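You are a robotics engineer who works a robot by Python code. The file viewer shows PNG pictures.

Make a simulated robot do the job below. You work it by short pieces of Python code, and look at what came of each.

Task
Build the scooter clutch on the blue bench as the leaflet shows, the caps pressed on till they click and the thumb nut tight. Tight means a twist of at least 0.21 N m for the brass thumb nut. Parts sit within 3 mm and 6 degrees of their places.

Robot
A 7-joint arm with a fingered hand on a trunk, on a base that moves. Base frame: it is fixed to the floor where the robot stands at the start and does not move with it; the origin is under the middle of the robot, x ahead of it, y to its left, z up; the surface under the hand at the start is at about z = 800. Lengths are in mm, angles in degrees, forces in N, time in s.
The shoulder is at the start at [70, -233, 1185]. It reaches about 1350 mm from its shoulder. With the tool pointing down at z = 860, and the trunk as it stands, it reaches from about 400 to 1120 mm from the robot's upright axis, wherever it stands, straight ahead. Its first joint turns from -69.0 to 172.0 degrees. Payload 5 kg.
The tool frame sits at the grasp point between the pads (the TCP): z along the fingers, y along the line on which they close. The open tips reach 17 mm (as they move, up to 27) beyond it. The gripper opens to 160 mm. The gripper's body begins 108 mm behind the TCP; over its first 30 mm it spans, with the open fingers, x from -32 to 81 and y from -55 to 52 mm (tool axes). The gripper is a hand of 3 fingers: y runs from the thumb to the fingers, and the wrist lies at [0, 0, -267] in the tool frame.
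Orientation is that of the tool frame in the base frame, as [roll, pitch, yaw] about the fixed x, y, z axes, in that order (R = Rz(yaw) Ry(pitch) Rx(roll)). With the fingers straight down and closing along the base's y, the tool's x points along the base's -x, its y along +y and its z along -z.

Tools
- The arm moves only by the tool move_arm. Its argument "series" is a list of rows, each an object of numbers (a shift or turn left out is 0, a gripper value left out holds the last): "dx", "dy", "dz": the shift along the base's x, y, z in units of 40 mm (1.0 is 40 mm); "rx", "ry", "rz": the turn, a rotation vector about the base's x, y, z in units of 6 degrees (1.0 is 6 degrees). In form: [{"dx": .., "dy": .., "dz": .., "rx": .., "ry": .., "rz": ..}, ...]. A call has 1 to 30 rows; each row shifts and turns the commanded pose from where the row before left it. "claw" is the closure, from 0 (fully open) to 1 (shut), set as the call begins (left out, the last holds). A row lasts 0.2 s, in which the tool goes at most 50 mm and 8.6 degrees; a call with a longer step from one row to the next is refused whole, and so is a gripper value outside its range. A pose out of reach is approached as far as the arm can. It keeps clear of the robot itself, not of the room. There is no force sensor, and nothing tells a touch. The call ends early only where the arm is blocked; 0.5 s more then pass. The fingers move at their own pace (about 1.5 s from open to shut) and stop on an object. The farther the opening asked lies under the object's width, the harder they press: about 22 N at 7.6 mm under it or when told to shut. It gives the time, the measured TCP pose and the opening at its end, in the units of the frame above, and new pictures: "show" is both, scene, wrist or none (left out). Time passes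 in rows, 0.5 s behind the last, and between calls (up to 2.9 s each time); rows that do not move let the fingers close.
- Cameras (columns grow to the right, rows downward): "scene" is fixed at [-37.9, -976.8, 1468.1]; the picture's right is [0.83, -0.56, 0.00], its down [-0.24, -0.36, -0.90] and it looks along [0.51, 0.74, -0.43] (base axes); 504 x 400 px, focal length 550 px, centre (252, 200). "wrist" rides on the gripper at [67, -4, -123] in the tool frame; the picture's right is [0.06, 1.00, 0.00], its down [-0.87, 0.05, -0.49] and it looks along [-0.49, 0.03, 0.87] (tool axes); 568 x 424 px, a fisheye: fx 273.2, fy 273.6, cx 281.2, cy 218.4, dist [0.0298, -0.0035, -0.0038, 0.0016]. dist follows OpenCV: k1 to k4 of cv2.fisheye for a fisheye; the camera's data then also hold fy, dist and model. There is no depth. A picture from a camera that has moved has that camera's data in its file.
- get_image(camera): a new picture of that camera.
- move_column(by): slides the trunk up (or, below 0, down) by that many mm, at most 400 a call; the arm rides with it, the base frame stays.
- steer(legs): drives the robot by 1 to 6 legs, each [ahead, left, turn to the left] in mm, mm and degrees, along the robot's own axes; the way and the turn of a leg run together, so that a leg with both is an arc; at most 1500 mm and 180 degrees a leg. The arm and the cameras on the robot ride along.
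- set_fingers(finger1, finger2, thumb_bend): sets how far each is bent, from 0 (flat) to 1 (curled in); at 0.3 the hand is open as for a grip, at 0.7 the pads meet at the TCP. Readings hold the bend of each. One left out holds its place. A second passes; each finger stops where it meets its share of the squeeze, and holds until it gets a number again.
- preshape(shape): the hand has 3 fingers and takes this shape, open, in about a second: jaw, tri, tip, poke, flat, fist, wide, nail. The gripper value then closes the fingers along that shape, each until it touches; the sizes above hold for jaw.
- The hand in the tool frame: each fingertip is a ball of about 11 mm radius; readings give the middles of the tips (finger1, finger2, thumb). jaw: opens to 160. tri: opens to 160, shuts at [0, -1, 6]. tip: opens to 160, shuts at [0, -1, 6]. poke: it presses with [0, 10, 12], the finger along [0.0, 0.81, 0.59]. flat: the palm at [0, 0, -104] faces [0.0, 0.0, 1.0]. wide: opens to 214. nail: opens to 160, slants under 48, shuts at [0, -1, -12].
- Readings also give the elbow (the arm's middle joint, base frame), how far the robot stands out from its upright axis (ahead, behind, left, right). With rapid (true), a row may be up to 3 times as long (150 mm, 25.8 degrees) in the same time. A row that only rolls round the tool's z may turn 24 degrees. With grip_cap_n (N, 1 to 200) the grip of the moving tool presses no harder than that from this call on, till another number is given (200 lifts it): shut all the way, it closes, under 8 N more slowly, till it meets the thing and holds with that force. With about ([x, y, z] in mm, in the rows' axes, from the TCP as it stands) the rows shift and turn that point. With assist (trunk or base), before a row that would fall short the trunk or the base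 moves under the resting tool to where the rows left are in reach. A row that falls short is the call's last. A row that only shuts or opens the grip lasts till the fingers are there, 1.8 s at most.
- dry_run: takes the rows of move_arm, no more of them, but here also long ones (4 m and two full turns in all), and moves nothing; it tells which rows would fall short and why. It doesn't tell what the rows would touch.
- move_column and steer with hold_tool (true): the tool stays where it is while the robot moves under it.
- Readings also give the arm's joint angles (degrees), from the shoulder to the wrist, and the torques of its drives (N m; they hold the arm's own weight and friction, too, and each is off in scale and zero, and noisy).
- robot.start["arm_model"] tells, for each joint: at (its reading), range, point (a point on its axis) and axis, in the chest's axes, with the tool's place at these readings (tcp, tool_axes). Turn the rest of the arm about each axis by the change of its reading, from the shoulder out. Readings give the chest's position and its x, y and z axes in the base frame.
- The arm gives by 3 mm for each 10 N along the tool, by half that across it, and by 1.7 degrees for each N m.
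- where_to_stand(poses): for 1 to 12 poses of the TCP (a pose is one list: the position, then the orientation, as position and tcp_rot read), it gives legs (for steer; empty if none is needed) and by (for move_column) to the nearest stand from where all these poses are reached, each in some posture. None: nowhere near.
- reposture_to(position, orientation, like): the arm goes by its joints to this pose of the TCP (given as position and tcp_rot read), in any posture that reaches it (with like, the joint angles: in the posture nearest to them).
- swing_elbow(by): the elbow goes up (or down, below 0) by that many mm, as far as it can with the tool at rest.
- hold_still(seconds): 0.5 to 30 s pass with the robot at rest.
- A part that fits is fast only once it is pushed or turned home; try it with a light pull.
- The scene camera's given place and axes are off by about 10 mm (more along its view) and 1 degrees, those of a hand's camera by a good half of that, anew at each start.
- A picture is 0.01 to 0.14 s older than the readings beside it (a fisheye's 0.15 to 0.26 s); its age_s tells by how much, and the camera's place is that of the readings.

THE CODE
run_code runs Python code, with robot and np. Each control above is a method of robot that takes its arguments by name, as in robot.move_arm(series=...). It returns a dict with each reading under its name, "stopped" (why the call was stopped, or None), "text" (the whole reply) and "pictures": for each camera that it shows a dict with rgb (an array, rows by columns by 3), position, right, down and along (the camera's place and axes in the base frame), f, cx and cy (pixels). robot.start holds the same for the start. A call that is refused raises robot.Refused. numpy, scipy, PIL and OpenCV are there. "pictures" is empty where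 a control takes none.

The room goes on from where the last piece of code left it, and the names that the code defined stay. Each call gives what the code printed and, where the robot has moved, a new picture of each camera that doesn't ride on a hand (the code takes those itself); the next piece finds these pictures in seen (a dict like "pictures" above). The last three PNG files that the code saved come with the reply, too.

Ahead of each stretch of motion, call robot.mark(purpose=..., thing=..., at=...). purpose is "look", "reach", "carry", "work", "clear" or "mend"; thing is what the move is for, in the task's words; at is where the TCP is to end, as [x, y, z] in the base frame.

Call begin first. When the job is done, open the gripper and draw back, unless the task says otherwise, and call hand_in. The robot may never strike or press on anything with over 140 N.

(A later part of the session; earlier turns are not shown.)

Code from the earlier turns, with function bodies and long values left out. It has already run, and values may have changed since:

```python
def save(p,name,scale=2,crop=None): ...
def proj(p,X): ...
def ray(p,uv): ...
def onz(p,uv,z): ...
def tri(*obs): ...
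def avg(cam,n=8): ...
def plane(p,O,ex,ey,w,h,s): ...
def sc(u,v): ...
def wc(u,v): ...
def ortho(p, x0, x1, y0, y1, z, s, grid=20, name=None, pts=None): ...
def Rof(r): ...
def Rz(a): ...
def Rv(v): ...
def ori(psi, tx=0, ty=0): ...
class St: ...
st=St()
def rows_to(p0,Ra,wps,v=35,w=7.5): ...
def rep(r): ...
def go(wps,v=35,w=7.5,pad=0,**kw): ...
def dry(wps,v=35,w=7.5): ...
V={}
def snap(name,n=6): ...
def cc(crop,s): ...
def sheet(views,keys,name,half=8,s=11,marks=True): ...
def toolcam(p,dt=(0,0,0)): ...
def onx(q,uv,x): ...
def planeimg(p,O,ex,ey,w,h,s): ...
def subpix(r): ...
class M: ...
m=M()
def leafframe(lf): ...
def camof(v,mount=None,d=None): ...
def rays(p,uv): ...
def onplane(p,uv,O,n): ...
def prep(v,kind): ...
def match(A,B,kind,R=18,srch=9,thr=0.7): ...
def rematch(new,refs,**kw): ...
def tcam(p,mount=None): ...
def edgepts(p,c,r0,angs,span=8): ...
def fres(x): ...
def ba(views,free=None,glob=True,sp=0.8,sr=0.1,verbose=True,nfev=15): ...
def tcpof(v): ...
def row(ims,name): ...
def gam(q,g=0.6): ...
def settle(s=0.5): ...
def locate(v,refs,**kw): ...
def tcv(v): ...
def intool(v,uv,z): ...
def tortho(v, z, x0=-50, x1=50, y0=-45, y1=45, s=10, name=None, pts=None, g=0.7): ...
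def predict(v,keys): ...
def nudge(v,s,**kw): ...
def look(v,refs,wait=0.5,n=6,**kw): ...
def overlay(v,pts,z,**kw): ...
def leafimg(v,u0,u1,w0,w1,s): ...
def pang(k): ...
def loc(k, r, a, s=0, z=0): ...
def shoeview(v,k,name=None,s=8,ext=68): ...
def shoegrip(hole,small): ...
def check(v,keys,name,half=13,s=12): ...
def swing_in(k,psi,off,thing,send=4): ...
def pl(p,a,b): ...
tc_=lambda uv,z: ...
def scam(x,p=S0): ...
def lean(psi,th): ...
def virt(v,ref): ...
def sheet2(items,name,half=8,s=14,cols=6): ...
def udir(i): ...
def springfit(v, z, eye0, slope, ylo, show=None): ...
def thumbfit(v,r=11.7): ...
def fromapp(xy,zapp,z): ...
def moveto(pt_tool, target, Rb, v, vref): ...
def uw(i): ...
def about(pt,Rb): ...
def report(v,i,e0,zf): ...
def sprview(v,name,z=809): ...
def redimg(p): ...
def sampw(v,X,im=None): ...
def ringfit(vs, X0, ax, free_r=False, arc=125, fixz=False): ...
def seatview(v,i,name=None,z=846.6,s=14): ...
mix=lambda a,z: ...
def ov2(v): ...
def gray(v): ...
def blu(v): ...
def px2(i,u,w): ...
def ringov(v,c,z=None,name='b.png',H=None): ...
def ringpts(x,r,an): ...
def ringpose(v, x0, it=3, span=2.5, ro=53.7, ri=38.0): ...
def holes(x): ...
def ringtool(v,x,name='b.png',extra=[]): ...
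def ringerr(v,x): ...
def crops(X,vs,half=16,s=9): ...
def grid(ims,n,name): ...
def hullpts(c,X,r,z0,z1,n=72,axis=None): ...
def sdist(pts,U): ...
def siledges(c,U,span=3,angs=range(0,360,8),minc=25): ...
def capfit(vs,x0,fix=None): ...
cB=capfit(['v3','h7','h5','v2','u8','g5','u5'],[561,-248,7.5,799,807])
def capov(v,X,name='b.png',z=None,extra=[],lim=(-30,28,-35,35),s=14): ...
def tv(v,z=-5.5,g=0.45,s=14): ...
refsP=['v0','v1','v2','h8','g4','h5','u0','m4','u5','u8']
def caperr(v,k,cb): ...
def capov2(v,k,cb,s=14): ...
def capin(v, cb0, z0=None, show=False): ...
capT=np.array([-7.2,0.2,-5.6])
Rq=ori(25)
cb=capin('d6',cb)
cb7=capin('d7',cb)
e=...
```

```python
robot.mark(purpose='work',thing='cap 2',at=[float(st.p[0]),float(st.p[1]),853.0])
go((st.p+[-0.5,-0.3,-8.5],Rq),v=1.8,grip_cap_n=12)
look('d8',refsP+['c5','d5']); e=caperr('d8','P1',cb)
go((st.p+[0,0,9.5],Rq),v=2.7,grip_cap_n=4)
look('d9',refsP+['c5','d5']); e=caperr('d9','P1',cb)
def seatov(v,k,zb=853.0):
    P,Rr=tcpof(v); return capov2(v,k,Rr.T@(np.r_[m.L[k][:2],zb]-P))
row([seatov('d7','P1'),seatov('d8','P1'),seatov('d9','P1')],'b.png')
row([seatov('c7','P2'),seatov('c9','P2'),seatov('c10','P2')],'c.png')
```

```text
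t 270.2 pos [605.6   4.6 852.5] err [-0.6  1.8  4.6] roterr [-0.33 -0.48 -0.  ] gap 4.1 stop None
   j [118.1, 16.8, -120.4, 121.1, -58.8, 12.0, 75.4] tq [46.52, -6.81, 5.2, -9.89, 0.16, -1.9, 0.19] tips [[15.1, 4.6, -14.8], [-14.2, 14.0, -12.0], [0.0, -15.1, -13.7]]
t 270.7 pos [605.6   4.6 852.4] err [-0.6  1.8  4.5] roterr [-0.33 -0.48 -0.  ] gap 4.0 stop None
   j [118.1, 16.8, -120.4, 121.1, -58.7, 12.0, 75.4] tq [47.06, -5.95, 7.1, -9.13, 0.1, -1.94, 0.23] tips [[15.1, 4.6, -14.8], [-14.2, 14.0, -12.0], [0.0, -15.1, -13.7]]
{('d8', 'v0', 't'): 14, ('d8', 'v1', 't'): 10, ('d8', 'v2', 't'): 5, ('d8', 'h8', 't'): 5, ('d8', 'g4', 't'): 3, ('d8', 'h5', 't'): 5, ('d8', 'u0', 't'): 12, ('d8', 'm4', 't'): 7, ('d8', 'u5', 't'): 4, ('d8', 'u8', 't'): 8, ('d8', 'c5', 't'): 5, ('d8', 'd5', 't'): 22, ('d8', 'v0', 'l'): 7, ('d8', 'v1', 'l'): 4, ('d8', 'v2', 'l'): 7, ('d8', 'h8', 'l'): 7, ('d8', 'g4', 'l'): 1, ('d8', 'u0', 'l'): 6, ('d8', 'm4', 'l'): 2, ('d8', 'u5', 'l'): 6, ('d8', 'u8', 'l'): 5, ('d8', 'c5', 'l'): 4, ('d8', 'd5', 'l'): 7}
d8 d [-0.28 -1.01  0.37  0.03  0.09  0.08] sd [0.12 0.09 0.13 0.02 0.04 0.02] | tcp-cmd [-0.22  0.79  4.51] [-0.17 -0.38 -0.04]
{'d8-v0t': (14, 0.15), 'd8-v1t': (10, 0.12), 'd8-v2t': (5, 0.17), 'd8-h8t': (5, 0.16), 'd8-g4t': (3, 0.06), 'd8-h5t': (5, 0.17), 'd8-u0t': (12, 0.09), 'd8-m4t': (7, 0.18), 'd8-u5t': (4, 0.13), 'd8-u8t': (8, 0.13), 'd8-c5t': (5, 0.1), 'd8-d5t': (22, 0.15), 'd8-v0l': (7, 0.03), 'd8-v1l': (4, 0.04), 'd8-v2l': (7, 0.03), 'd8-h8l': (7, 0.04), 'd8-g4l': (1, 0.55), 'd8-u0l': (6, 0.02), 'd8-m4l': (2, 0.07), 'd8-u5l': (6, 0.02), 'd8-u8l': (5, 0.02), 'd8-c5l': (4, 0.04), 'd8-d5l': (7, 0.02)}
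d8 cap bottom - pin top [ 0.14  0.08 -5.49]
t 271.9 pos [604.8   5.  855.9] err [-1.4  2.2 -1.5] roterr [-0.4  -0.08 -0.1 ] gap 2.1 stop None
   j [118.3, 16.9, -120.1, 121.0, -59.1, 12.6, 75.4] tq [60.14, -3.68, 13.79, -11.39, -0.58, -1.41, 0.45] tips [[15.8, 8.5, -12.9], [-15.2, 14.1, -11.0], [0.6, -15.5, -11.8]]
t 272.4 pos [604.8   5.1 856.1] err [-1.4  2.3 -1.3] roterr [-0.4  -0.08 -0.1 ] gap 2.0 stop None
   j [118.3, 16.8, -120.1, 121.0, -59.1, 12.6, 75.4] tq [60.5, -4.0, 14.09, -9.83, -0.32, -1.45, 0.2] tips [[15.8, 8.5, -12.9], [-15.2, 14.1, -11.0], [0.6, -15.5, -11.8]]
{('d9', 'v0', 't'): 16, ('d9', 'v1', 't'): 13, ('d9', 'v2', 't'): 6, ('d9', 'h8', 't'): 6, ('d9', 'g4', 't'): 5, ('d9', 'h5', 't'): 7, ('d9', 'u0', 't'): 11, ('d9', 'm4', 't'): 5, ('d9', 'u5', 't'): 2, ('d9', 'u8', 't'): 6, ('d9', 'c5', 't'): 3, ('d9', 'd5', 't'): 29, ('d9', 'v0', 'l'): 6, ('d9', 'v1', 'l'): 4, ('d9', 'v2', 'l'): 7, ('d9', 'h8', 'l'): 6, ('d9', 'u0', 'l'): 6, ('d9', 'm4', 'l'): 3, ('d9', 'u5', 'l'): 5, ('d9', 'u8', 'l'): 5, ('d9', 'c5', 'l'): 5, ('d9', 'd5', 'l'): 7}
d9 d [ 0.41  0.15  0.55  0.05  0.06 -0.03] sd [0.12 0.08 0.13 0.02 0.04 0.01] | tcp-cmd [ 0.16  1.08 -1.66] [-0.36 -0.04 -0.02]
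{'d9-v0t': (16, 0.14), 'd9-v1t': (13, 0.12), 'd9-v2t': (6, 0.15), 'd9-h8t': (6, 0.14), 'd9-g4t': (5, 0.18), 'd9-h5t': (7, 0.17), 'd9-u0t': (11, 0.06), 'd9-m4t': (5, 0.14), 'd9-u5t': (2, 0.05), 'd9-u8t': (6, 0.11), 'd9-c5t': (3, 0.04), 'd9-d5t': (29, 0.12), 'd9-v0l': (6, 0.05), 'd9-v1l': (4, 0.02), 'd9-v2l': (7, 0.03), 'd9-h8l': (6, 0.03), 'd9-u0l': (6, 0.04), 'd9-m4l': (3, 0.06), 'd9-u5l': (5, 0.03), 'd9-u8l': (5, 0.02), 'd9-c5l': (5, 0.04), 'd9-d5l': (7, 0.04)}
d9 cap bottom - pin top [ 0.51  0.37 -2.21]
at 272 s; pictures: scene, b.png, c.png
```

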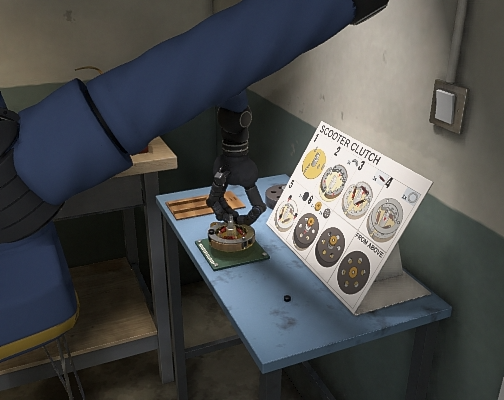

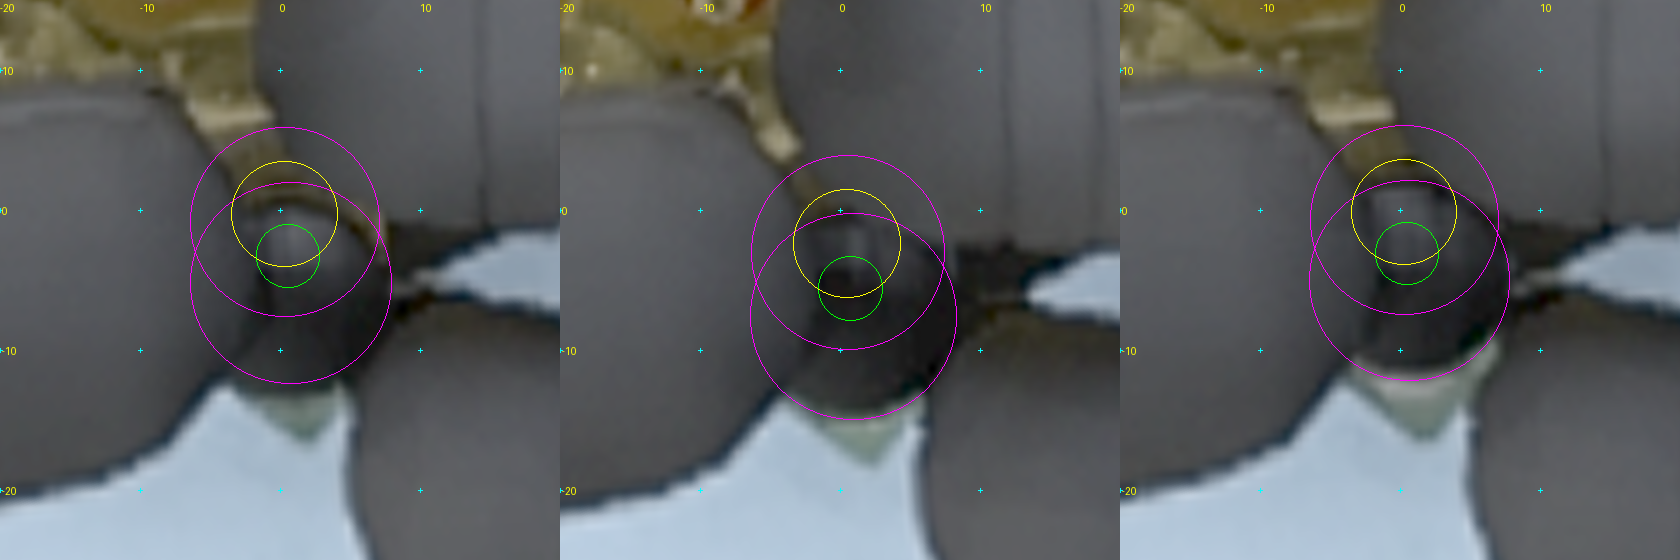

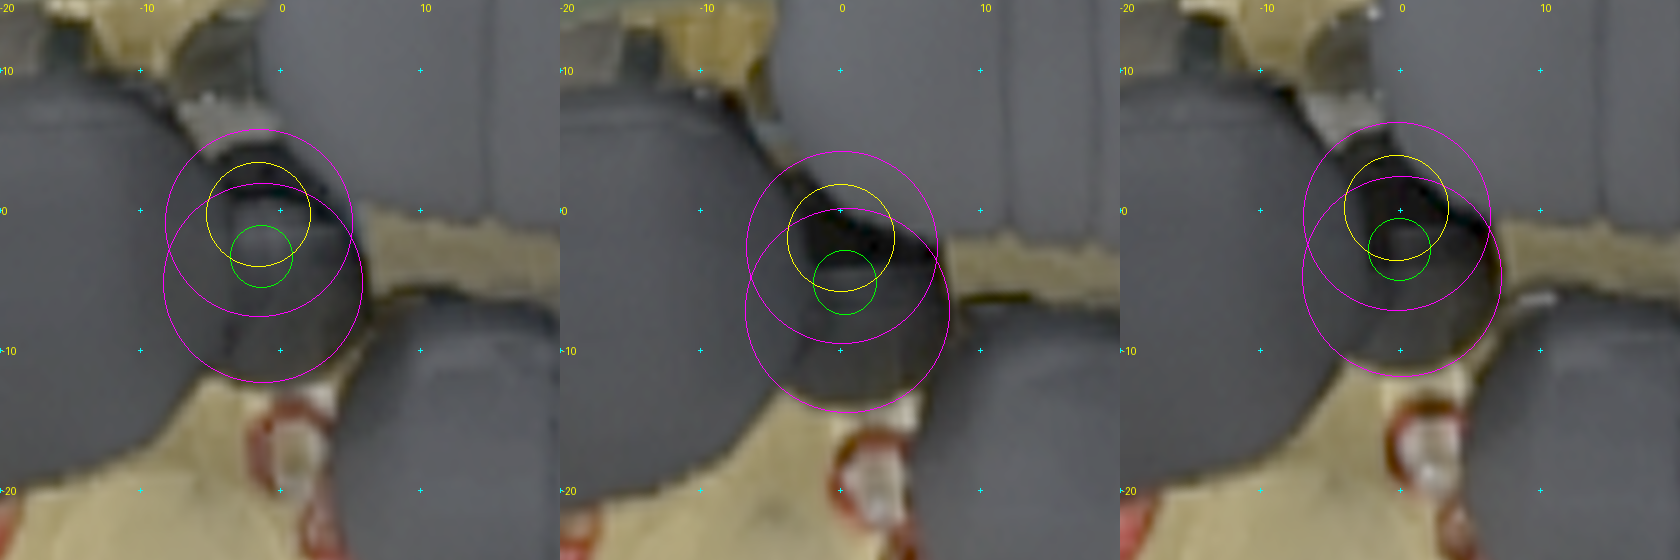

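```python
robot.mark(purpose='clear',thing='cap 2',at=[float(st.p[0]),float(st.p[1]),900.0])
r=robot.move_arm(series=[{'dx':0.0}]*2,claw=1-20/160,grip_cap_n=6); rep(r)
Rc=ori(75); XB=np.r_[cB[:2],806.5]; gB=XB-Rc@capT; print(gB)
p0=st.p.copy(); hov=gB+[1.0,-1.0,17.5]
go((p0+[0,0,24],Rq),v=12)
robot.mark(purpose='reach',thing='cap 3',at=[float(x) for x in gB])
go([(p0+[0,-6,53],ori(28)),(np.r_[p0[:2]*0.5+hov[:2]*0.5,908],ori(58)),(np.r_[p0[:2]*0.05+hov[:2]*0.95,860],Rc),(hov,Rc)],v=28)
refsB2=['v0','v2','v3b','g4','g5','h5','c1','m4','r7']
look('e1',refsB2)
P,Rr=tcpof('e1'); print(Rr.T@(XB-P)); capov('e1',XB); save(V['e1'],'a.png',2)
e1=capfit(['e1'],cB,fix=[7.3,799.2,806.5])
```

```text
t 273.8 pos [606.9   4.2 857.8] err [0.7 1.4 0.4] roterr [-0.5  -0.12 -0.1 ] gap 19.6 stop None
   j [118.3, 16.9, -120.0, 121.0, -59.1, 12.7, 75.4] tq [57.37, -5.36, 12.76, -8.96, -0.2, -0.91, 0.07] tips [[14.6, 19.1, -12.9], [-14.5, 20.3, -12.7], [0.3, -23.3, -12.1]]
[ 557.85324865 -260.64183037  800.9       ]
t 274.6 pos [604.9   3.4 881.7] err [-1.3  0.6  0.3] roterr [-0.32 -0.26 -0.1 ] gap 20.0 stop None
   j [120.2, 17.4, -119.1, 121.3, -59.6, 14.7, 75.5] tq [55.15, -5.13, 11.9, -9.38, -0.17, -0.76, 0.26] tips [[15.0, 20.8, -12.5], [-14.5, 20.3, -12.7], [0.3, -23.3, -12.1]]
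t 277.9 pos [ 557.4 -258.6  818.8] err [-1.5  3.   0.4] roterr [ 0.02 -0.32  0.2 ] gap 20.0 stop None
   j [116.9, 48.0, -125.5, 133.2, -67.4, 2.5, 5.0] tq [46.8, -18.92, 12.6, -5.3, -0.3, -0.88, 0.21] tips [[15.0, 20.8, -12.5], [-14.5, 20.3, -12.7], [0.3, -23.3, -12.1]]
t 278.4 pos [ 557.7 -258.3  819.1] err [-1.2  3.3  0.7] roterr [ 0.12 -0.34  0.2 ] gap 20.0 stop None
   j [116.9, 48.0, -125.6, 133.2, -67.4, 2.4, 5.0] tq [47.22, -17.71, 12.24, -6.76, -0.25, -0.91, 0.35] tips [[15.0, 20.8, -12.5], [-14.5, 20.3, -12.7], [0.3, -23.3, -12.1]]
{('e1', 'v0', 't'): 22, ('e1', 'v2', 't'): 21, ('e1', 'v3b', 't'): 14, ('e1', 'g4', 't'): 12, ('e1', 'g5', 't'): 10, ('e1', 'h5', 't'): 11, ('e1', 'c1', 't'): 6, ('e1', 'm4', 't'): 11, ('e1', 'r7', 't'): 15, ('e1', 'v0', 'l'): 3, ('e1', 'v3b', 'l'): 3, ('e1', 'g4', 'l'): 1, ('e1', 'g5', 'l'): 2, ('e1', 'c1', 'l'): 1}
e1 d [ 0.66 -0.37 -0.26  0.05  0.02  0.12] sd [0.07 0.05 0.06 0.02 0.02 0.01] | tcp-cmd [ 0.63  3.5  -0.34] [ 0.05 -0.29  0.32]
{'e1-v0t': (22, 0.08), 'e1-v2t': (21, 0.1), 'e1-v3bt': (14, 0.11), 'e1-g4t': (12, 0.09), 'e1-g5t': (10, 0.14), 'e1-h5t': (11, 0.16), 'e1-c1t': (6, 0.12), 'e1-m4t': (11, 0.08), 'e1-r7t': (15, 0.12), 'e1-v0l': (3, 0.22), 'e1-v3bl': (3, 0.32), 'e1-g4l': (1, 0.36), 'e1-g5l': (2, 0.36), 'e1-c1l': (1, 0.36)}
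[-4.34400751  1.15682604 11.56645959]
[ 559.4  -253.78    7.31  799.2   806.5 ] {'e1': (45, 0.14)}
at 278 s; pictures: scene, b.png, a.png
```

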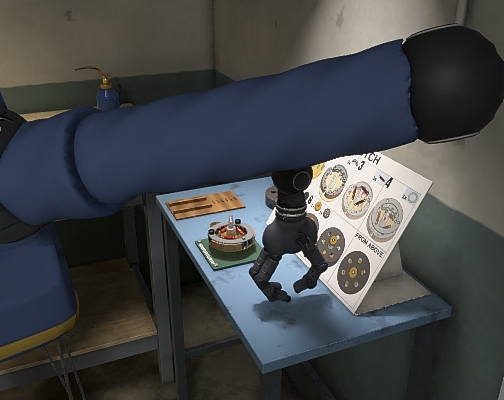

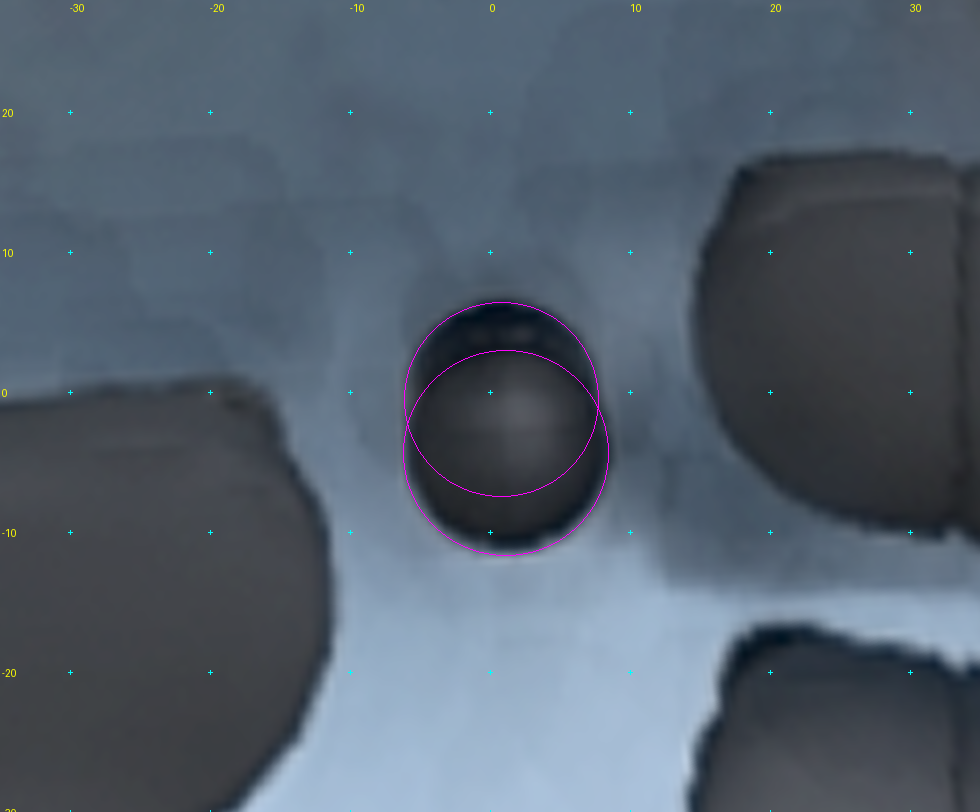

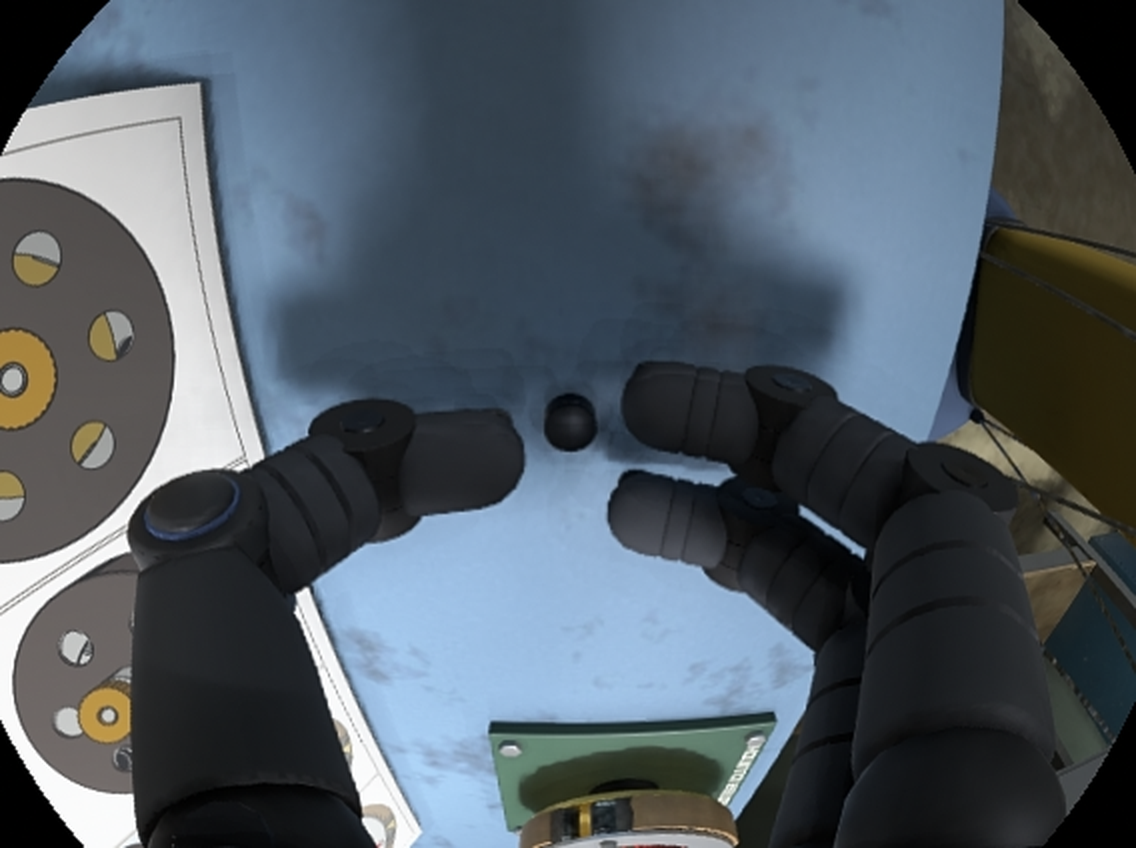

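```python
XB=np.r_[e1[:2],806.5]
g=moveto(np.array([-7.1,0.0,-5.4]),XB,Rc,0,'e1')+[0.5,0.6,0.3]; print(g-st.p)
go((g,Rc),v=7)
look('e2',refsB2+['e1'])
P,Rr=tcpof('e2'); t=Rr.T@(XB-P); print(t)
if abs(t[0]+7.2)<1.3 and abs(t[1]-0.0)<2 and abs(t[2]+5.6)<1.1:
    r=robot.move_arm(series=[{'dx':0.0}]*5,claw=1,grip_cap_n=6); rep(r)
    look('e3',refsB2+['e1'],wait=0.5)
    P,Rr=tcpof('e3'); t=Rr.T@(XB-P); print(t); cb=capin('e3',t+[0,0,7.3])
    robot.mark(purpose='carry',thing='cap 3',at=[float(m.L['P3'][0]-2),float(m.L['P3'][1]-6),854.0])
    go((st.p+[0,0,22],Rc),v=6)
    look('e4',refsB2+['e1']); cb=capin('e4',cb)
    row([tv(v) for v in ['e2','e3']]+[capov2('e4','P3',cb)],'a.png')
```

```text
[ -1.35094779  -1.89831262 -16.6777668 ]
t 279.3 pos [ 557.2 -262.5  799.8] err [-0.3  1.  -1.9] roterr [-0.08 -0.29  0.2 ] gap 20.0 stop None
   j [115.1, 48.3, -126.1, 132.8, -66.9, 0.4, 4.3] tq [47.31, -17.01, 13.04, -4.9, -0.28, -0.9, 0.32] tips [[15.0, 20.8, -12.5], [-14.5, 20.3, -12.7], [0.3, -23.3, -12.1]]
t 279.8 pos [ 557.3 -262.4  800. ] err [-0.2  1.1 -1.7] roterr [ 0.09 -0.44  0.2 ] gap 20.0 stop None
   j [115.1, 48.3, -126.1, 132.8, -66.9, 0.4, 4.3] tq [46.54, -15.87, 13.23, -5.67, -0.15, -1.17, 0.09] tips [[15.0, 20.8, -12.5], [-14.5, 20.3, -12.7], [0.3, -23.3, -12.1]]
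{('e2', 'v0', 't'): 16, ('e2', 'v2', 't'): 17, ('e2', 'v3b', 't'): 12, ('e2', 'g4', 't'): 11, ('e2', 'g5', 't'): 8, ('e2', 'h5', 't'): 13, ('e2', 'c1', 't'): 5, ('e2', 'm4', 't'): 8, ('e2', 'r7', 't'): 14, ('e2', 'e1', 't'): 31, ('e2', 'v0', 'l'): 1, ('e2', 'v3b', 'l'): 1, ('e2', 'g5', 'l'): 1, ('e2', 'c1', 'l'): 1, ('e2', 'e1', 'l'): 1}
e2 d [ 0.95 -0.75 -0.33  0.08 -0.01  0.08] sd [0.06 0.04 0.06 0.02 0.02 0.01] | tcp-cmd [ 0.68  1.73 -2.12] [ 0.06 -0.29  0.3 ]
{'e2-v0t': (16, 0.08), 'e2-v2t': (17, 0.11), 'e2-v3bt': (12, 0.11), 'e2-g4t': (11, 0.12), 'e2-g5t': (8, 0.13), 'e2-h5t': (13, 0.16), 'e2-c1t': (5, 0.17), 'e2-m4t': (8, 0.08), 'e2-r7t': (14, 0.11), 'e2-e1t': (31, 0.07), 'e2-v0l': (1, 0.28), 'e2-v3bl': (1, 0.53), 'e2-g5l': (1, 0.39), 'e2-c1l': (1, 0.41), 'e2-e1l': (1, 0.12)}
[-8.09557001  0.82303311 -6.88144463]
at 280 s; pictures: scene
```

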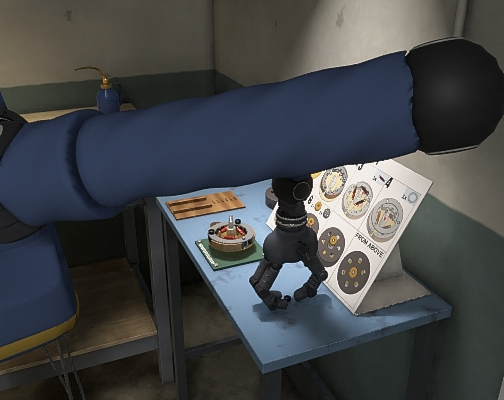

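```python
go((st.p+[0.1,0.5,0.9],Rc),v=2)
r=robot.move_arm(series=[{'dx':0.0}]*5,claw=1,grip_cap_n=6); rep(r)
look('e3',refsB2+['e1'],wait=0.5)
P,Rr=tcpof('e3'); t=Rr.T@(XB-P); print(t); cb=capin('e3',t+[0,0,7.3])
robot.mark(purpose='carry',thing='cap 3',at=[float(m.L['P3'][0]-2),float(m.L['P3'][1]-6),854.0])
go((st.p+[0,0,22],Rc),v=6)
look('e4',refsB2+['e1']); cb=capin('e4',cb)
row([tv(v) for v in ['e2','e3']]+[capov2('e4','P3',cb)],'a.png')
```

```text
t 280.3 pos [ 556.1 -260.7  800.9] err [-1.5  2.3 -1.7] roterr [ 0.09 -0.44  0.2 ] gap 20.0 stop None
   j [115.1, 48.2, -126.0, 132.9, -66.9, 0.5, 4.5] tq [48.7, -17.06, 12.55, -5.26, -0.39, -0.68, 0.23] tips [[15.0, 20.8, -12.5], [-14.5, 20.3, -12.7], [0.3, -23.3, -12.1]]
t 282.3 pos [ 556.  -260.7  801.2] err [-1.6  2.3 -1.4] roterr [ 0.09 -0.44  0.2 ] gap 3.7 stop None
   j [115.2, 48.2, -126.0, 132.9, -66.9, 0.5, 4.5] tq [45.89, -15.49, 12.37, -5.76, -0.04, -0.65, 0.15] tips [[15.3, 7.3, -12.2], [-14.8, 12.8, -10.9], [0.3, -16.7, -12.9]]
t 282.8 pos [ 556.  -260.7  801.2] err [-1.6  2.3 -1.4] roterr [ 0.09 -0.44  0.2 ] gap 3.7 stop None
   j [115.2, 48.2, -126.0, 132.9, -66.9, 0.5, 4.5] tq [46.15, -17.15, 12.46, -4.78, -0.21, -0.71, 0.03] tips [[15.3, 7.3, -12.2], [-14.8, 12.8, -10.9], [0.3, -16.7, -12.9]]
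{('e3', 'v0', 't'): 16, ('e3', 'v2', 't'): 16, ('e3', 'v3b', 't'): 11, ('e3', 'g4', 't'): 9, ('e3', 'g5', 't'): 7, ('e3', 'h5', 't'): 11, ('e3', 'c1', 't'): 4, ('e3', 'm4', 't'): 6, ('e3', 'r7', 't'): 11, ('e3', 'e1', 't'): 29, ('e3', 'v0', 'l'): 1, ('e3', 'v3b', 'l'): 1, ('e3', 'g5', 'l'): 1, ('e3', 'c1', 'l'): 1, ('e3', 'e1', 'l'): 1}
e3 d [-0.05  0.91 -0.83  0.08  0.1   0.04] sd [0.06 0.04 0.06 0.02 0.02 0.01] | tcp-cmd [ 0.12  2.22 -1.8 ] [ 0.08 -0.3   0.28]
{'e3-v0t': (16, 0.08), 'e3-v2t': (16, 0.12), 'e3-v3bt': (11, 0.2), 'e3-g4t': (9, 0.12), 'e3-g5t': (7, 0.18), 'e3-h5t': (11, 0.17), 'e3-c1t': (4, 0.12), 'e3-m4t': (6, 0.05), 'e3-r7t': (11, 0.12), 'e3-e1t': (29, 0.08), 'e3-v0l': (1, 0.21), 'e3-v3bl': (1, 0.43), 'e3-g5l': (1, 0.29), 'e3-c1l': (1, 0.32), 'e3-e1l': (1, 0.01)}
[-7.25033557  0.13709436 -5.65665786]
e3 cap in hand [-6.98  0.13] 26 0.18 0.09
t 284.1 pos [ 557.1 -263.   824. ] err [-0.5  0.  -0.6] roterr [ 0.09 -0.44  0.2 ] gap 3.5 stop None
   j [117.1, 48.8, -124.8, 133.4, -68.3, 2.8, 4.7] tq [45.36, -18.79, 13.82, -5.54, -0.13, -0.65, 0.11] tips [[15.3, 7.3, -12.2], [-14.8, 12.8, -10.9], [0.3, -16.7, -12.9]]
t 284.6 pos [ 557.2 -261.2  823.9] err [-0.4  1.8 -0.7] roterr [ 0.09 -0.44  0.2 ] gap 3.5 stop None
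   j [117.0, 48.7, -124.8, 133.5, -68.3, 2.8, 4.8] tq [46.64, -17.29, 11.98, -5.7, -0.06, -0.88, 0.12] tips [[15.3, 7.3, -12.2], [-14.8, 12.8, -10.9], [0.3, -16.7, -12.9]]
{('e4', 'v0', 't'): 20, ('e4', 'v2', 't'): 18, ('e4', 'v3b', 't'): 14, ('e4', 'g4', 't'): 9, ('e4', 'g5', 't'): 7, ('e4', 'h5', 't'): 9, ('e4', 'c1', 't'): 7, ('e4', 'm4', 't'): 8, ('e4', 'r7', 't'): 12, ('e4', 'e1', 't'): 19, ('e4', 'v0', 'l'): 3, ('e4', 'v3b', 'l'): 3, ('e4', 'g4', 'l'): 1, ('e4', 'g5', 'l'): 4, ('e4', 'c1', 'l'): 1, ('e4', 'e1', 'l'): 4}
e4 d [ 0.53  0.05 -0.62  0.08  0.07  0.11] sd [0.07 0.04 0.06 0.01 0.02 0.01] | tcp-cmd [ 0.42  1.48 -1.43] [ 0.04 -0.31  0.29]
{'e4-v0t': (20, 0.11), 'e4-v2t': (18, 0.09), 'e4-v3bt': (14, 0.09), 'e4-g4t': (9, 0.14), 'e4-g5t': (7, 0.16), 'e4-h5t': (9, 0.14), 'e4-c1t': (7, 0.18), 'e4-m4t': (8, 0.11), 'e4-r7t': (12, 0.14), 'e4-e1t': (19, 0.08), 'e4-v0l': (3, 0.15), 'e4-v3bl': (3, 0.25), 'e4-g4l': (1, 0.23), 'e4-g5l': (4, 0.21), 'e4-c1l': (1, 0.24), 'e4-e1l': (4, 0.23)}
e4 cap in hand [-6.96  0.42] 25 0.15 0.09
at 285 s; pictures: scene, a.png
```

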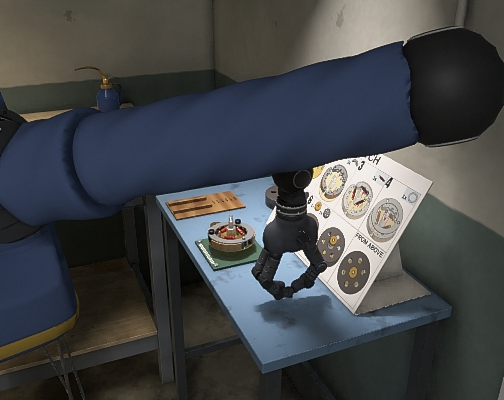

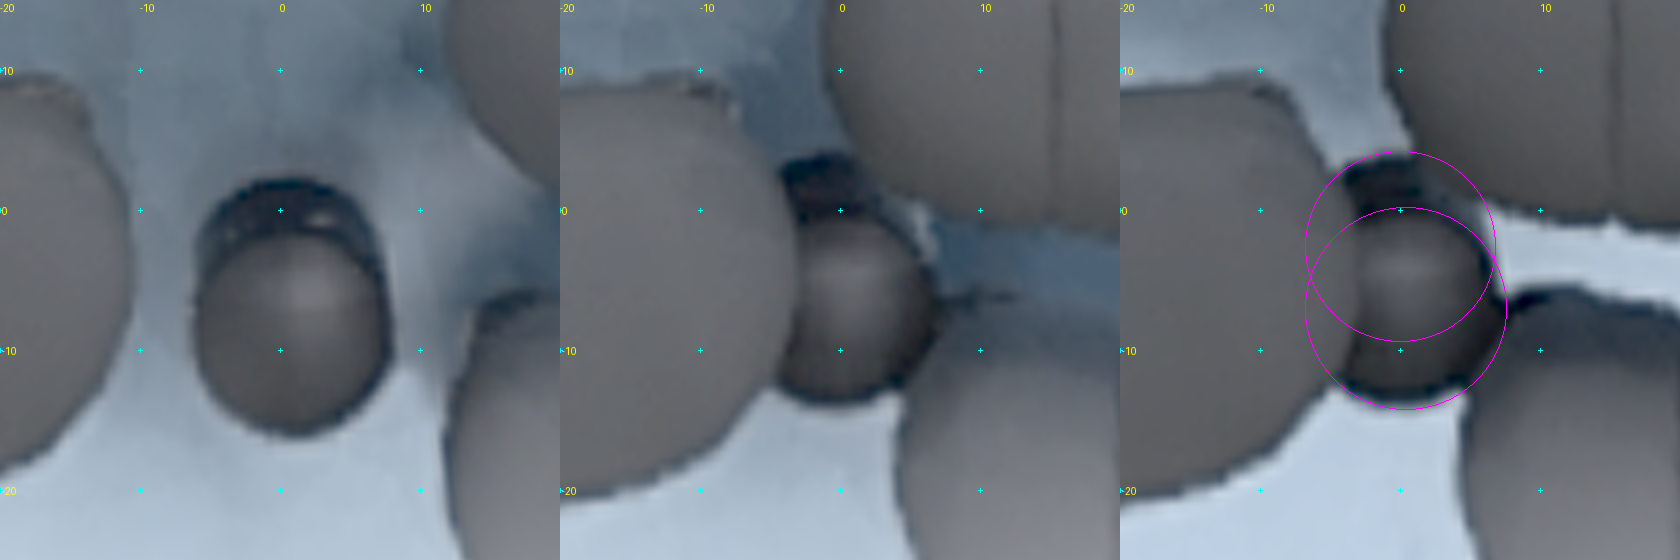

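```python
Rq=ori(78); cb=np.array([-7.0,-0.2,cb[2]])
h=m.L['P3']+[0,0,5.0]-Rq@cb-np.array([-0.3,2.0,-1.2]); p0=st.p.copy(); print(h)
for k in ['S','P2','P1']: print(k,(Rq.T@(m.L[k]-h+[0,0,11])).round(1))
go([(np.r_[p0[:2]*0.7+h[:2]*0.3,868],Rq),(np.r_[p0[:2]*0.12+h[:2]*0.88,882],Rq),(np.r_[h[:2],877],Rq)],v=22)
go((h,Rq),v=7)
refsP3=['v0','v1','v2','h8','g4','r7','m4','u8','d5']
look('e5',refsP3); capin('e5',cb); e=caperr('e5','P3',cb); row([capov2('e5','P3',cb),tv('e5')],'b.png'); save(V['e5'],'a.png',2)
```

```text
[577.22410487 -74.91854803 865.02590205]
S [-52.9  14.8 -41.7]
P2 [-62.6  60.   -3.2]
P1 [-87.1 -16.1  -3.1]
t 287.3 pos [574.9 -72.  876.2] err [-2.3  2.9 -0.8] roterr [-0.16 -0.27 -0.2 ] gap 3.5 stop None
   j [116.7, 27.7, -115.1, 128.6, -66.5, 10.6, 20.1] tq [53.81, -9.39, 13.35, -7.47, -0.14, -1.11, 0.28] tips [[15.3, 7.3, -12.2], [-15.6, 13.3, -11.7], [0.3, -16.7, -12.9]]
t 288.0 pos [576.  -73.1 863.8] err [-1.2  1.8 -1.2] roterr [ 0.06 -0.22  0.4 ] gap 3.1 stop None
   j [115.5, 27.7, -115.6, 128.4, -66.2, 9.3, 19.3] tq [55.7, -8.81, 15.29, -8.93, -0.22, -0.69, 0.2] tips [[15.3, 7.3, -12.2], [-15.2, 12.5, -11.9], [0.3, -16.7, -12.9]]
t 288.5 pos [575.9 -73.1 864.2] err [-1.3  1.8 -0.8] roterr [ 0.06 -0.22  0.2 ] gap 3.1 stop None
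   j [115.6, 27.7, -115.6, 128.4, -66.2, 9.3, 19.3] tq [53.52, -8.87, 13.16, -8.18, -0.11, -0.91, 0.32] tips [[15.3, 7.3, -12.2], [-15.2, 12.5, -11.9], [0.3, -16.7, -12.9]]
{('e5', 'v0', 't'): 11, ('e5', 'v1', 't'): 11, ('e5', 'v2', 't'): 12, ('e5', 'h8', 't'): 7, ('e5', 'g4', 't'): 5, ('e5', 'r7', 't'): 14, ('e5', 'm4', 't'): 8, ('e5', 'u8', 't'): 11, ('e5', 'd5', 't'): 11, ('e5', 'v0', 'l'): 6, ('e5', 'v1', 'l'): 4, ('e5', 'v2', 'l'): 7, ('e5', 'h8', 'l'): 7, ('e5', 'r7', 'l'): 4, ('e5', 'm4', 'l'): 4, ('e5', 'u8', 'l'): 6, ('e5', 'd5', 'l'): 3}
e5 d [ 0.19  0.38 -0.39 -0.01 -0.01 -0.01] sd [0.16 0.07 0.06 0.02 0.04 0.01] | tcp-cmd [-0.65  1.97 -1.34] [ 0.03 -0.28  0.36]
{'e5-v0t': (11, 0.09), 'e5-v1t': (11, 0.2), 'e5-v2t': (12, 0.19), 'e5-h8t': (7, 0.14), 'e5-g4t': (5, 0.24), 'e5-r7t': (14, 0.13), 'e5-m4t': (8, 0.08), 'e5-u8t': (11, 0.18), 'e5-d5t': (11, 0.12), 'e5-v0l': (6, 0.07), 'e5-v1l': (4, 0.09), 'e5-v2l': (7, 0.11), 'e5-h8l': (7, 0.08), 'e5-r7l': (4, 0.02), 'e5-m4l': (4, 0.04), 'e5-u8l': (6, 0.09), 'e5-d5l': (3, 0.13)}
e5 cap in hand [-6.85 -0.09] 28 0.19 0.18
e5 cap bottom - pin top [-0.39 -0.02  4.87]
at 289 s; pictures: scene, b.png, a.png
```

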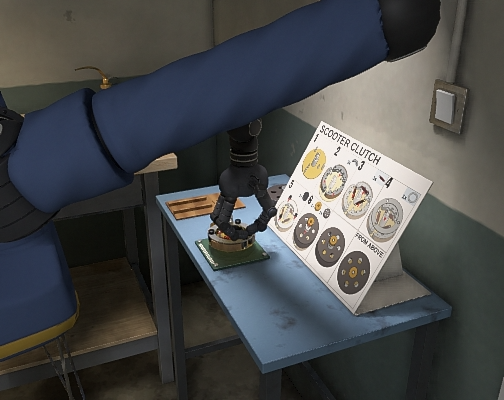

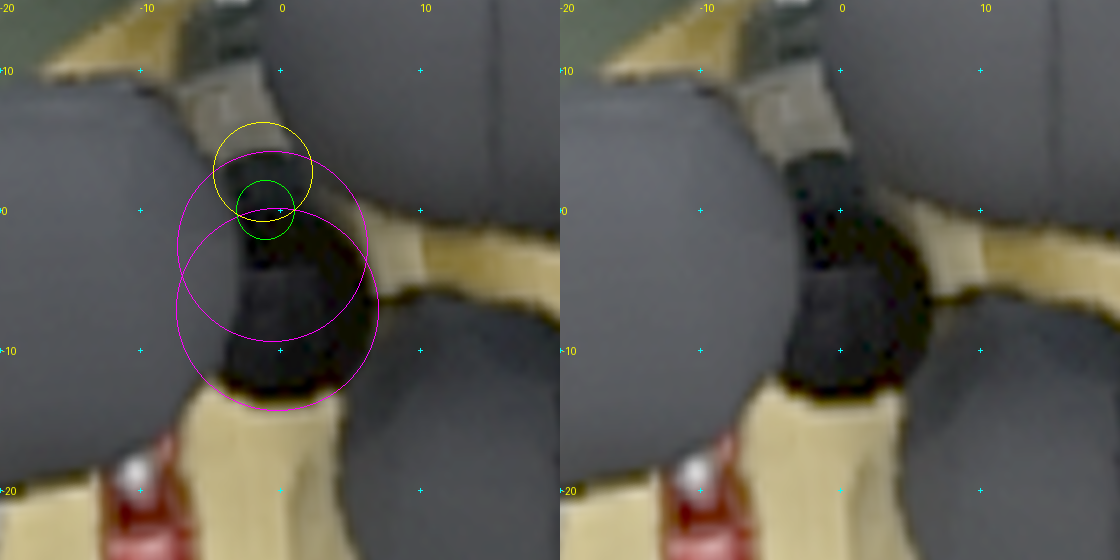

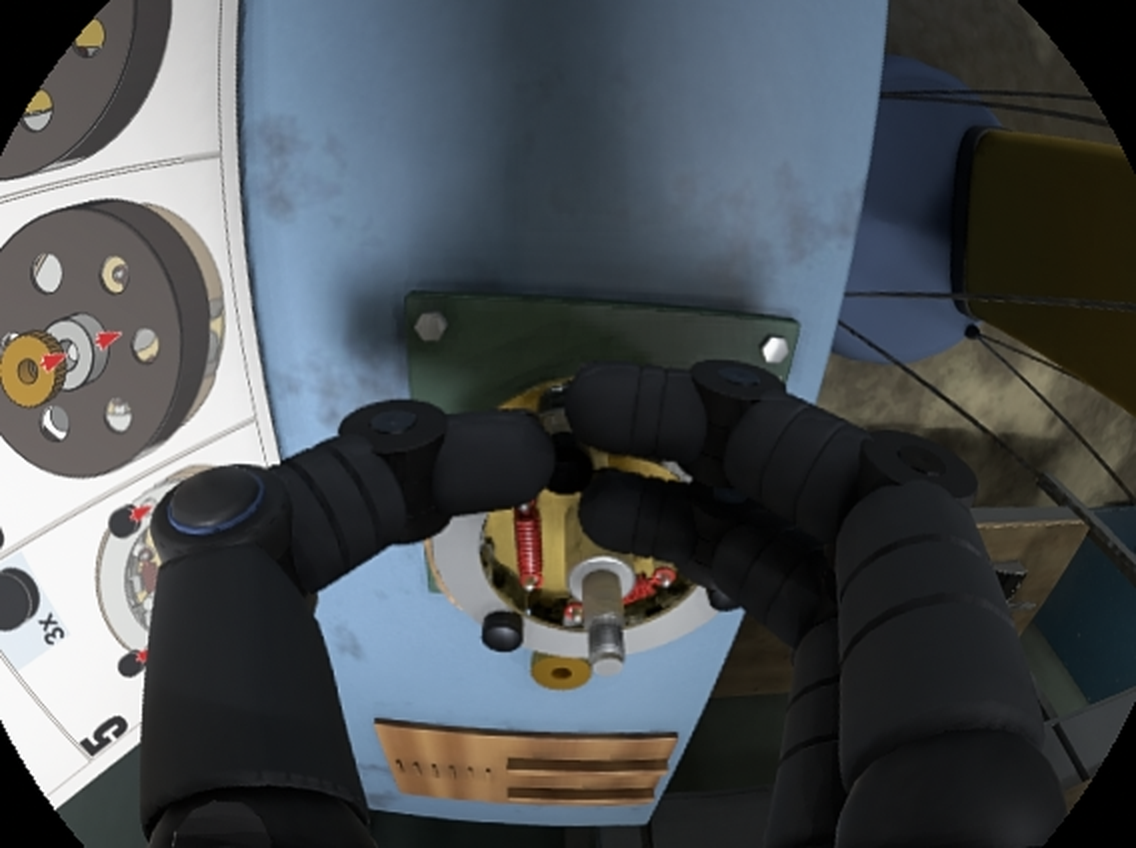

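```python
cb=np.array([-6.85,-0.35,cb[2]])
go((st.p+[0.25,0.1,-4.1],Rq),v=2.2)
look('e6',refsP3+['e5']); e=caperr('e6','P3',cb)
go((st.p+np.r_[-0.6*e[:2],-e[2]-2.6],Rq),v=1.7)
look('e7',refsP3+['e5']); e=caperr('e7','P3',cb)
row([capov2('e6','P3',cb),capov2('e7','P3',cb)],'b.png')
```

```text
t 289.4 pos [576.9 -73.3 862. ] err [-0.6  1.5  1.1] roterr [-0.04 -0.2   0.2 ] gap 3.1 stop None
   j [115.2, 27.6, -115.8, 128.3, -66.1, 8.8, 19.3] tq [56.06, -7.99, 13.71, -7.62, -0.12, -1.0, 0.15] tips [[15.3, 7.3, -12.2], [-15.2, 12.5, -11.9], [0.3, -16.7, -12.9]]
t 289.9 pos [575.9 -72.1 858.8] err [-1.6  2.7 -2.1] roterr [-0.04 -0.2   0.2 ] gap 3.1 stop None
   j [115.1, 27.6, -115.8, 128.2, -66.1, 8.8, 19.2] tq [55.53, -7.74, 14.26, -7.56, -0.1, -0.92, 0.08] tips [[15.3, 7.3, -12.2], [-15.2, 12.5, -11.9], [0.3, -16.7, -12.9]]
{('e6', 'v0', 't'): 9, ('e6', 'v1', 't'): 10, ('e6', 'v2', 't'): 10, ('e6', 'h8', 't'): 8, ('e6', 'g4', 't'): 5, ('e6', 'r7', 't'): 16, ('e6', 'm4', 't'): 9, ('e6', 'u8', 't'): 12, ('e6', 'd5', 't'): 8, ('e6', 'e5', 't'): 24, ('e6', 'v0', 'l'): 5, ('e6', 'v1', 'l'): 4, ('e6', 'v2', 'l'): 7, ('e6', 'h8', 'l'): 7, ('e6', 'r7', 'l'): 4, ('e6', 'm4', 'l'): 4, ('e6', 'u8', 'l'): 6, ('e6', 'd5', 'l'): 3, ('e6', 'e5', 'l'): 5}
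e6 d [-0.36 -0.69 -0.85  0.01 -0.18  0.02] sd [0.14 0.07 0.05 0.02 0.04 0.01] | tcp-cmd [-0.74  1.72 -1.69] [ 0.03 -0.32  0.33]
{'e6-v0t': (9, 0.1), 'e6-v1t': (10, 0.17), 'e6-v2t': (10, 0.18), 'e6-h8t': (8, 0.11), 'e6-g4t': (5, 0.12), 'e6-r7t': (16, 0.12), 'e6-m4t': (9, 0.07), 'e6-u8t': (12, 0.12), 'e6-d5t': (8, 0.1), 'e6-e5t': (24, 0.11), 'e6-v0l': (5, 0.05), 'e6-v1l': (4, 0.07), 'e6-v2l': (7, 0.08), 'e6-h8l': (7, 0.05), 'e6-r7l': (4, 0.04), 'e6-m4l': (4, 0.04), 'e6-u8l': (6, 0.07), 'e6-d5l': (3, 0.13), 'e6-e5l': (5, 0.04)}
e6 cap bottom - pin top [-0.11 -0.35  0.42]
t 290.6 pos [577.  -73.2 857.5] err [-0.5  1.4 -0.4] roterr [-0.04 -0.2   0.2 ] gap 2.8 stop None
   j [114.8, 27.5, -115.9, 128.1, -66.1, 8.5, 19.1] tq [57.22, -8.92, 13.9, -8.87, -0.08, -1.66, 0.26] tips [[15.3, 7.3, -12.2], [-15.2, 12.5, -11.9], [0.5, -14.7, -13.4]]
t 291.1 pos [577.1 -73.2 857.6] err [-0.4  1.4 -0.3] roterr [ 0.06 -0.22  0.4 ] gap 2.8 stop None
   j [114.8, 27.5, -115.9, 128.1, -66.1, 8.5, 19.1] tq [57.32, -9.85, 14.18, -8.94, 0.11, -1.81, 0.34] tips [[15.3, 7.3, -12.2], [-15.2, 12.5, -11.9], [0.5, -14.7, -13.4]]
{('e7', 'v0', 't'): 8, ('e7', 'v1', 't'): 9, ('e7', 'v2', 't'): 10, ('e7', 'h8', 't'): 6, ('e7', 'g4', 't'): 3, ('e7', 'r7', 't'): 12, ('e7', 'm4', 't'): 7, ('e7', 'u8', 't'): 12, ('e7', 'd5', 't'): 7, ('e7', 'e5', 't'): 18, ('e7', 'v0', 'l'): 5, ('e7', 'v1', 'l'): 4, ('e7', 'v2', 'l'): 5, ('e7', 'h8', 'l'): 5, ('e7', 'r7', 'l'): 4, ('e7', 'm4', 'l'): 4, ('e7', 'u8', 'l'): 5, ('e7', 'd5', 'l'): 2, ('e7', 'e5', 'l'): 5}
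e7 d [ 0.35 -0.1  -0.34  0.02 -0.13  0.09] sd [0.14 0.1  0.06 0.03 0.04 0.01] | tcp-cmd [ 0.12  1.72 -2.15] [ 0.04 -0.29  0.35]
{'e7-v0t': (8, 0.09), 'e7-v1t': (9, 0.18), 'e7-v2t': (10, 0.17), 'e7-h8t': (6, 0.12), 'e7-g4t': (3, 0.05), 'e7-r7t': (12, 0.13), 'e7-m4t': (7, 0.08), 'e7-u8t': (12, 0.13), 'e7-d5t': (7, 0.13), 'e7-e5t': (18, 0.11), 'e7-v0l': (5, 0.02), 'e7-v1l': (4, 0.05), 'e7-v2l': (5, 0.05), 'e7-h8l': (5, 0.04), 'e7-r7l': (4, 0.06), 'e7-m4l': (4, 0.05), 'e7-u8l': (5, 0.05), 'e7-d5l': (2, 0.1), 'e7-e5l': (5, 0.06)}
e7 cap bottom - pin top [ 0.82 -0.14 -3.07]
at 291 s; pictures: scene, b.png
```

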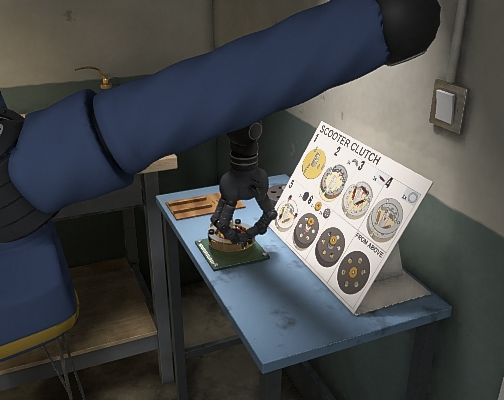

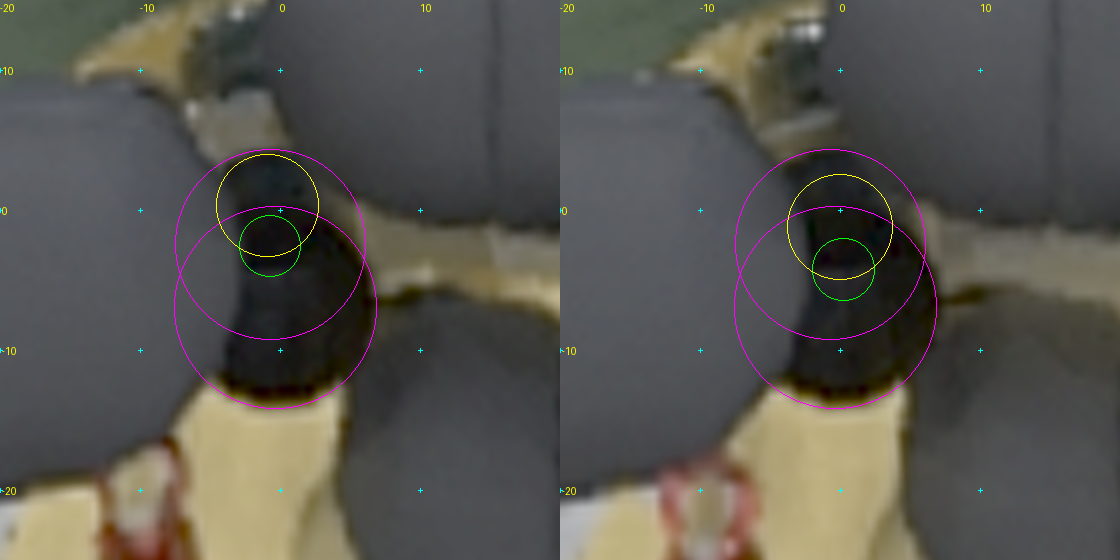

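```python
robot.mark(purpose='work',thing='cap 3',at=[float(st.p[0]),float(st.p[1]),853.0])
go((st.p+[-0.6,0.1,-8.7],Rq),v=1.8,grip_cap_n=12)
look('e8',refsP3+['e5']); e=caperr('e8','P3',cb)
go((st.p+[0,0,10],Rq),v=2.7,grip_cap_n=4)
look('e9',refsP3+['e5']); e=caperr('e9','P3',cb)
row([seatov('e7','P3'),seatov('e8','P3'),seatov('e9','P3')],'b.png')
k2=capfit(['e5','e6','e9'],[m.L['P1'][0],m.L['P1'][1],7.3,853,860.2]); print(m.L['P1'])
```

```text
t 292.2 pos [577.3 -73.4 853.2] err [0.4 1.1 4. ] roterr [ 0.13 -0.33  0.3 ] gap 3.8 stop None
   j [114.4, 27.7, -115.9, 128.2, -65.9, 7.9, 19.0] tq [42.79, -11.16, 5.29, -5.01, -0.11, -0.12, 0.13] tips [[15.3, 5.1, -15.4], [-14.9, 14.3, -11.4], [0.0, -15.0, -14.0]]
t 292.7 pos [577.3 -73.4 853. ] err [0.4 1.1 3.8] roterr [ 0.33 -0.38  0.3 ] gap 3.9 stop None
   j [114.4, 27.8, -115.9, 128.2, -65.9, 7.9, 19.0] tq [44.22, -10.69, 8.06, -4.49, 0.09, -0.03, 0.25] tips [[15.3, 5.1, -15.4], [-14.9, 14.3, -11.4], [0.0, -15.0, -14.0]]
{('e8', 'v0', 't'): 10, ('e8', 'v1', 't'): 9, ('e8', 'v2', 't'): 10, ('e8', 'h8', 't'): 6, ('e8', 'g4', 't'): 4, ('e8', 'r7', 't'): 11, ('e8', 'm4', 't'): 8, ('e8', 'u8', 't'): 8, ('e8', 'd5', 't'): 8, ('e8', 'e5', 't'): 19, ('e8', 'v0', 'l'): 4, ('e8', 'v1', 'l'): 3, ('e8', 'v2', 'l'): 4, ('e8', 'h8', 'l'): 4, ('e8', 'r7', 'l'): 3, ('e8', 'm4', 'l'): 4, ('e8', 'u8', 'l'): 4, ('e8', 'd5', 'l'): 1, ('e8', 'e5', 'l'): 4}
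e8 d [ 0.7   0.02 -0.18  0.02 -0.21 -0.01] sd [0.14 0.07 0.06 0.02 0.04 0.01] | tcp-cmd [0.54 1.4  3.27] [ 0.32 -0.48  0.29]
{'e8-v0t': (10, 0.1), 'e8-v1t': (9, 0.14), 'e8-v2t': (10, 0.15), 'e8-h8t': (6, 0.14), 'e8-g4t': (4, 0.15), 'e8-r7t': (11, 0.13), 'e8-m4t': (8, 0.1), 'e8-u8t': (8, 0.16), 'e8-d5t': (8, 0.1), 'e8-e5t': (19, 0.09), 'e8-v0l': (4, 0.05), 'e8-v1l': (3, 0.05), 'e8-v2l': (4, 0.05), 'e8-h8l': (4, 0.03), 'e8-r7l': (3, 0.04), 'e8-m4l': (4, 0.02), 'e8-u8l': (4, 0.06), 'e8-d5l': (1, 0.08), 'e8-e5l': (4, 0.04)}
e8 cap bottom - pin top [ 0.65 -0.35 -6.31]
t 293.8 pos [574.7 -73.4 854.9] err [-2.2  1.1 -4.3] roterr [ 0.06 -0.22  0.4 ] gap 2.0 stop None
   j [115.1, 27.6, -116.3, 128.4, -65.7, 8.4, 19.2] tq [56.79, -7.32, 12.77, -8.24, -1.03, -0.4, 0.23] tips [[15.2, 7.0, -12.7], [-14.5, 12.8, -10.1], [-0.3, -15.1, -12.6]]
t 294.3 pos [574.7 -73.4 855. ] err [-2.2  1.1 -4.2] roterr [ 0.06 -0.22  0.4 ] gap 2.0 stop None
   j [115.1, 27.6, -116.3, 128.4, -65.7, 8.4, 19.2] tq [56.38, -7.83, 11.62, -6.47, -1.03, -0.58, 0.29] tips [[15.2, 7.0, -12.7], [-14.5, 12.8, -10.1], [-0.3, -15.1, -12.6]]
{('e9', 'v0', 't'): 9, ('e9', 'v1', 't'): 9, ('e9', 'v2', 't'): 11, ('e9', 'h8', 't'): 5, ('e9', 'g4', 't'): 3, ('e9', 'r7', 't'): 13, ('e9', 'm4', 't'): 9, ('e9', 'u8', 't'): 11, ('e9', 'd5', 't'): 6, ('e9', 'e5', 't'): 23, ('e9', 'v0', 'l'): 6, ('e9', 'v1', 'l'): 5, ('e9', 'v2', 'l'): 7, ('e9', 'h8', 'l'): 6, ('e9', 'r7', 'l'): 4, ('e9', 'm4', 'l'): 5, ('e9', 'u8', 'l'): 7, ('e9', 'd5', 'l'): 2, ('e9', 'e5', 'l'): 5}
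e9 d [-0.18  0.29 -0.2   0.03 -0.06  0.11] sd [0.13 0.1  0.06 0.03 0.04 0.01] | tcp-cmd [-0.53  0.88 -3.82] [ 0.03 -0.32  0.34]
{'e9-v0t': (9, 0.1), 'e9-v1t': (9, 0.23), 'e9-v2t': (11, 0.2), 'e9-h8t': (5, 0.14), 'e9-g4t': (3, 0.06), 'e9-r7t': (13, 0.08), 'e9-m4t': (9, 0.14), 'e9-u8t': (11, 0.06), 'e9-d5t': (6, 0.1), 'e9-e5t': (23, 0.1), 'e9-v0l': (6, 0.05), 'e9-v1l': (5, 0.07), 'e9-v2l': (7, 0.07), 'e9-h8l': (6, 0.03), 'e9-r7l': (4, 0.03), 'e9-m4l': (5, 0.04), 'e9-u8l': (7, 0.05), 'e9-d5l': (2, 0.1), 'e9-e5l': (5, 0.04)}
e9 cap bottom - pin top [-0.43 -0.87 -3.43]
[610.92   6.17   7.31 852.97 860.18] {'e5': (45, 0.18), 'e6': (45, 0.11), 'e9': (45, 0.17)}
[611.10651188   6.94900592 857.15478481]
at 294 s; pictures: scene, b.png
```

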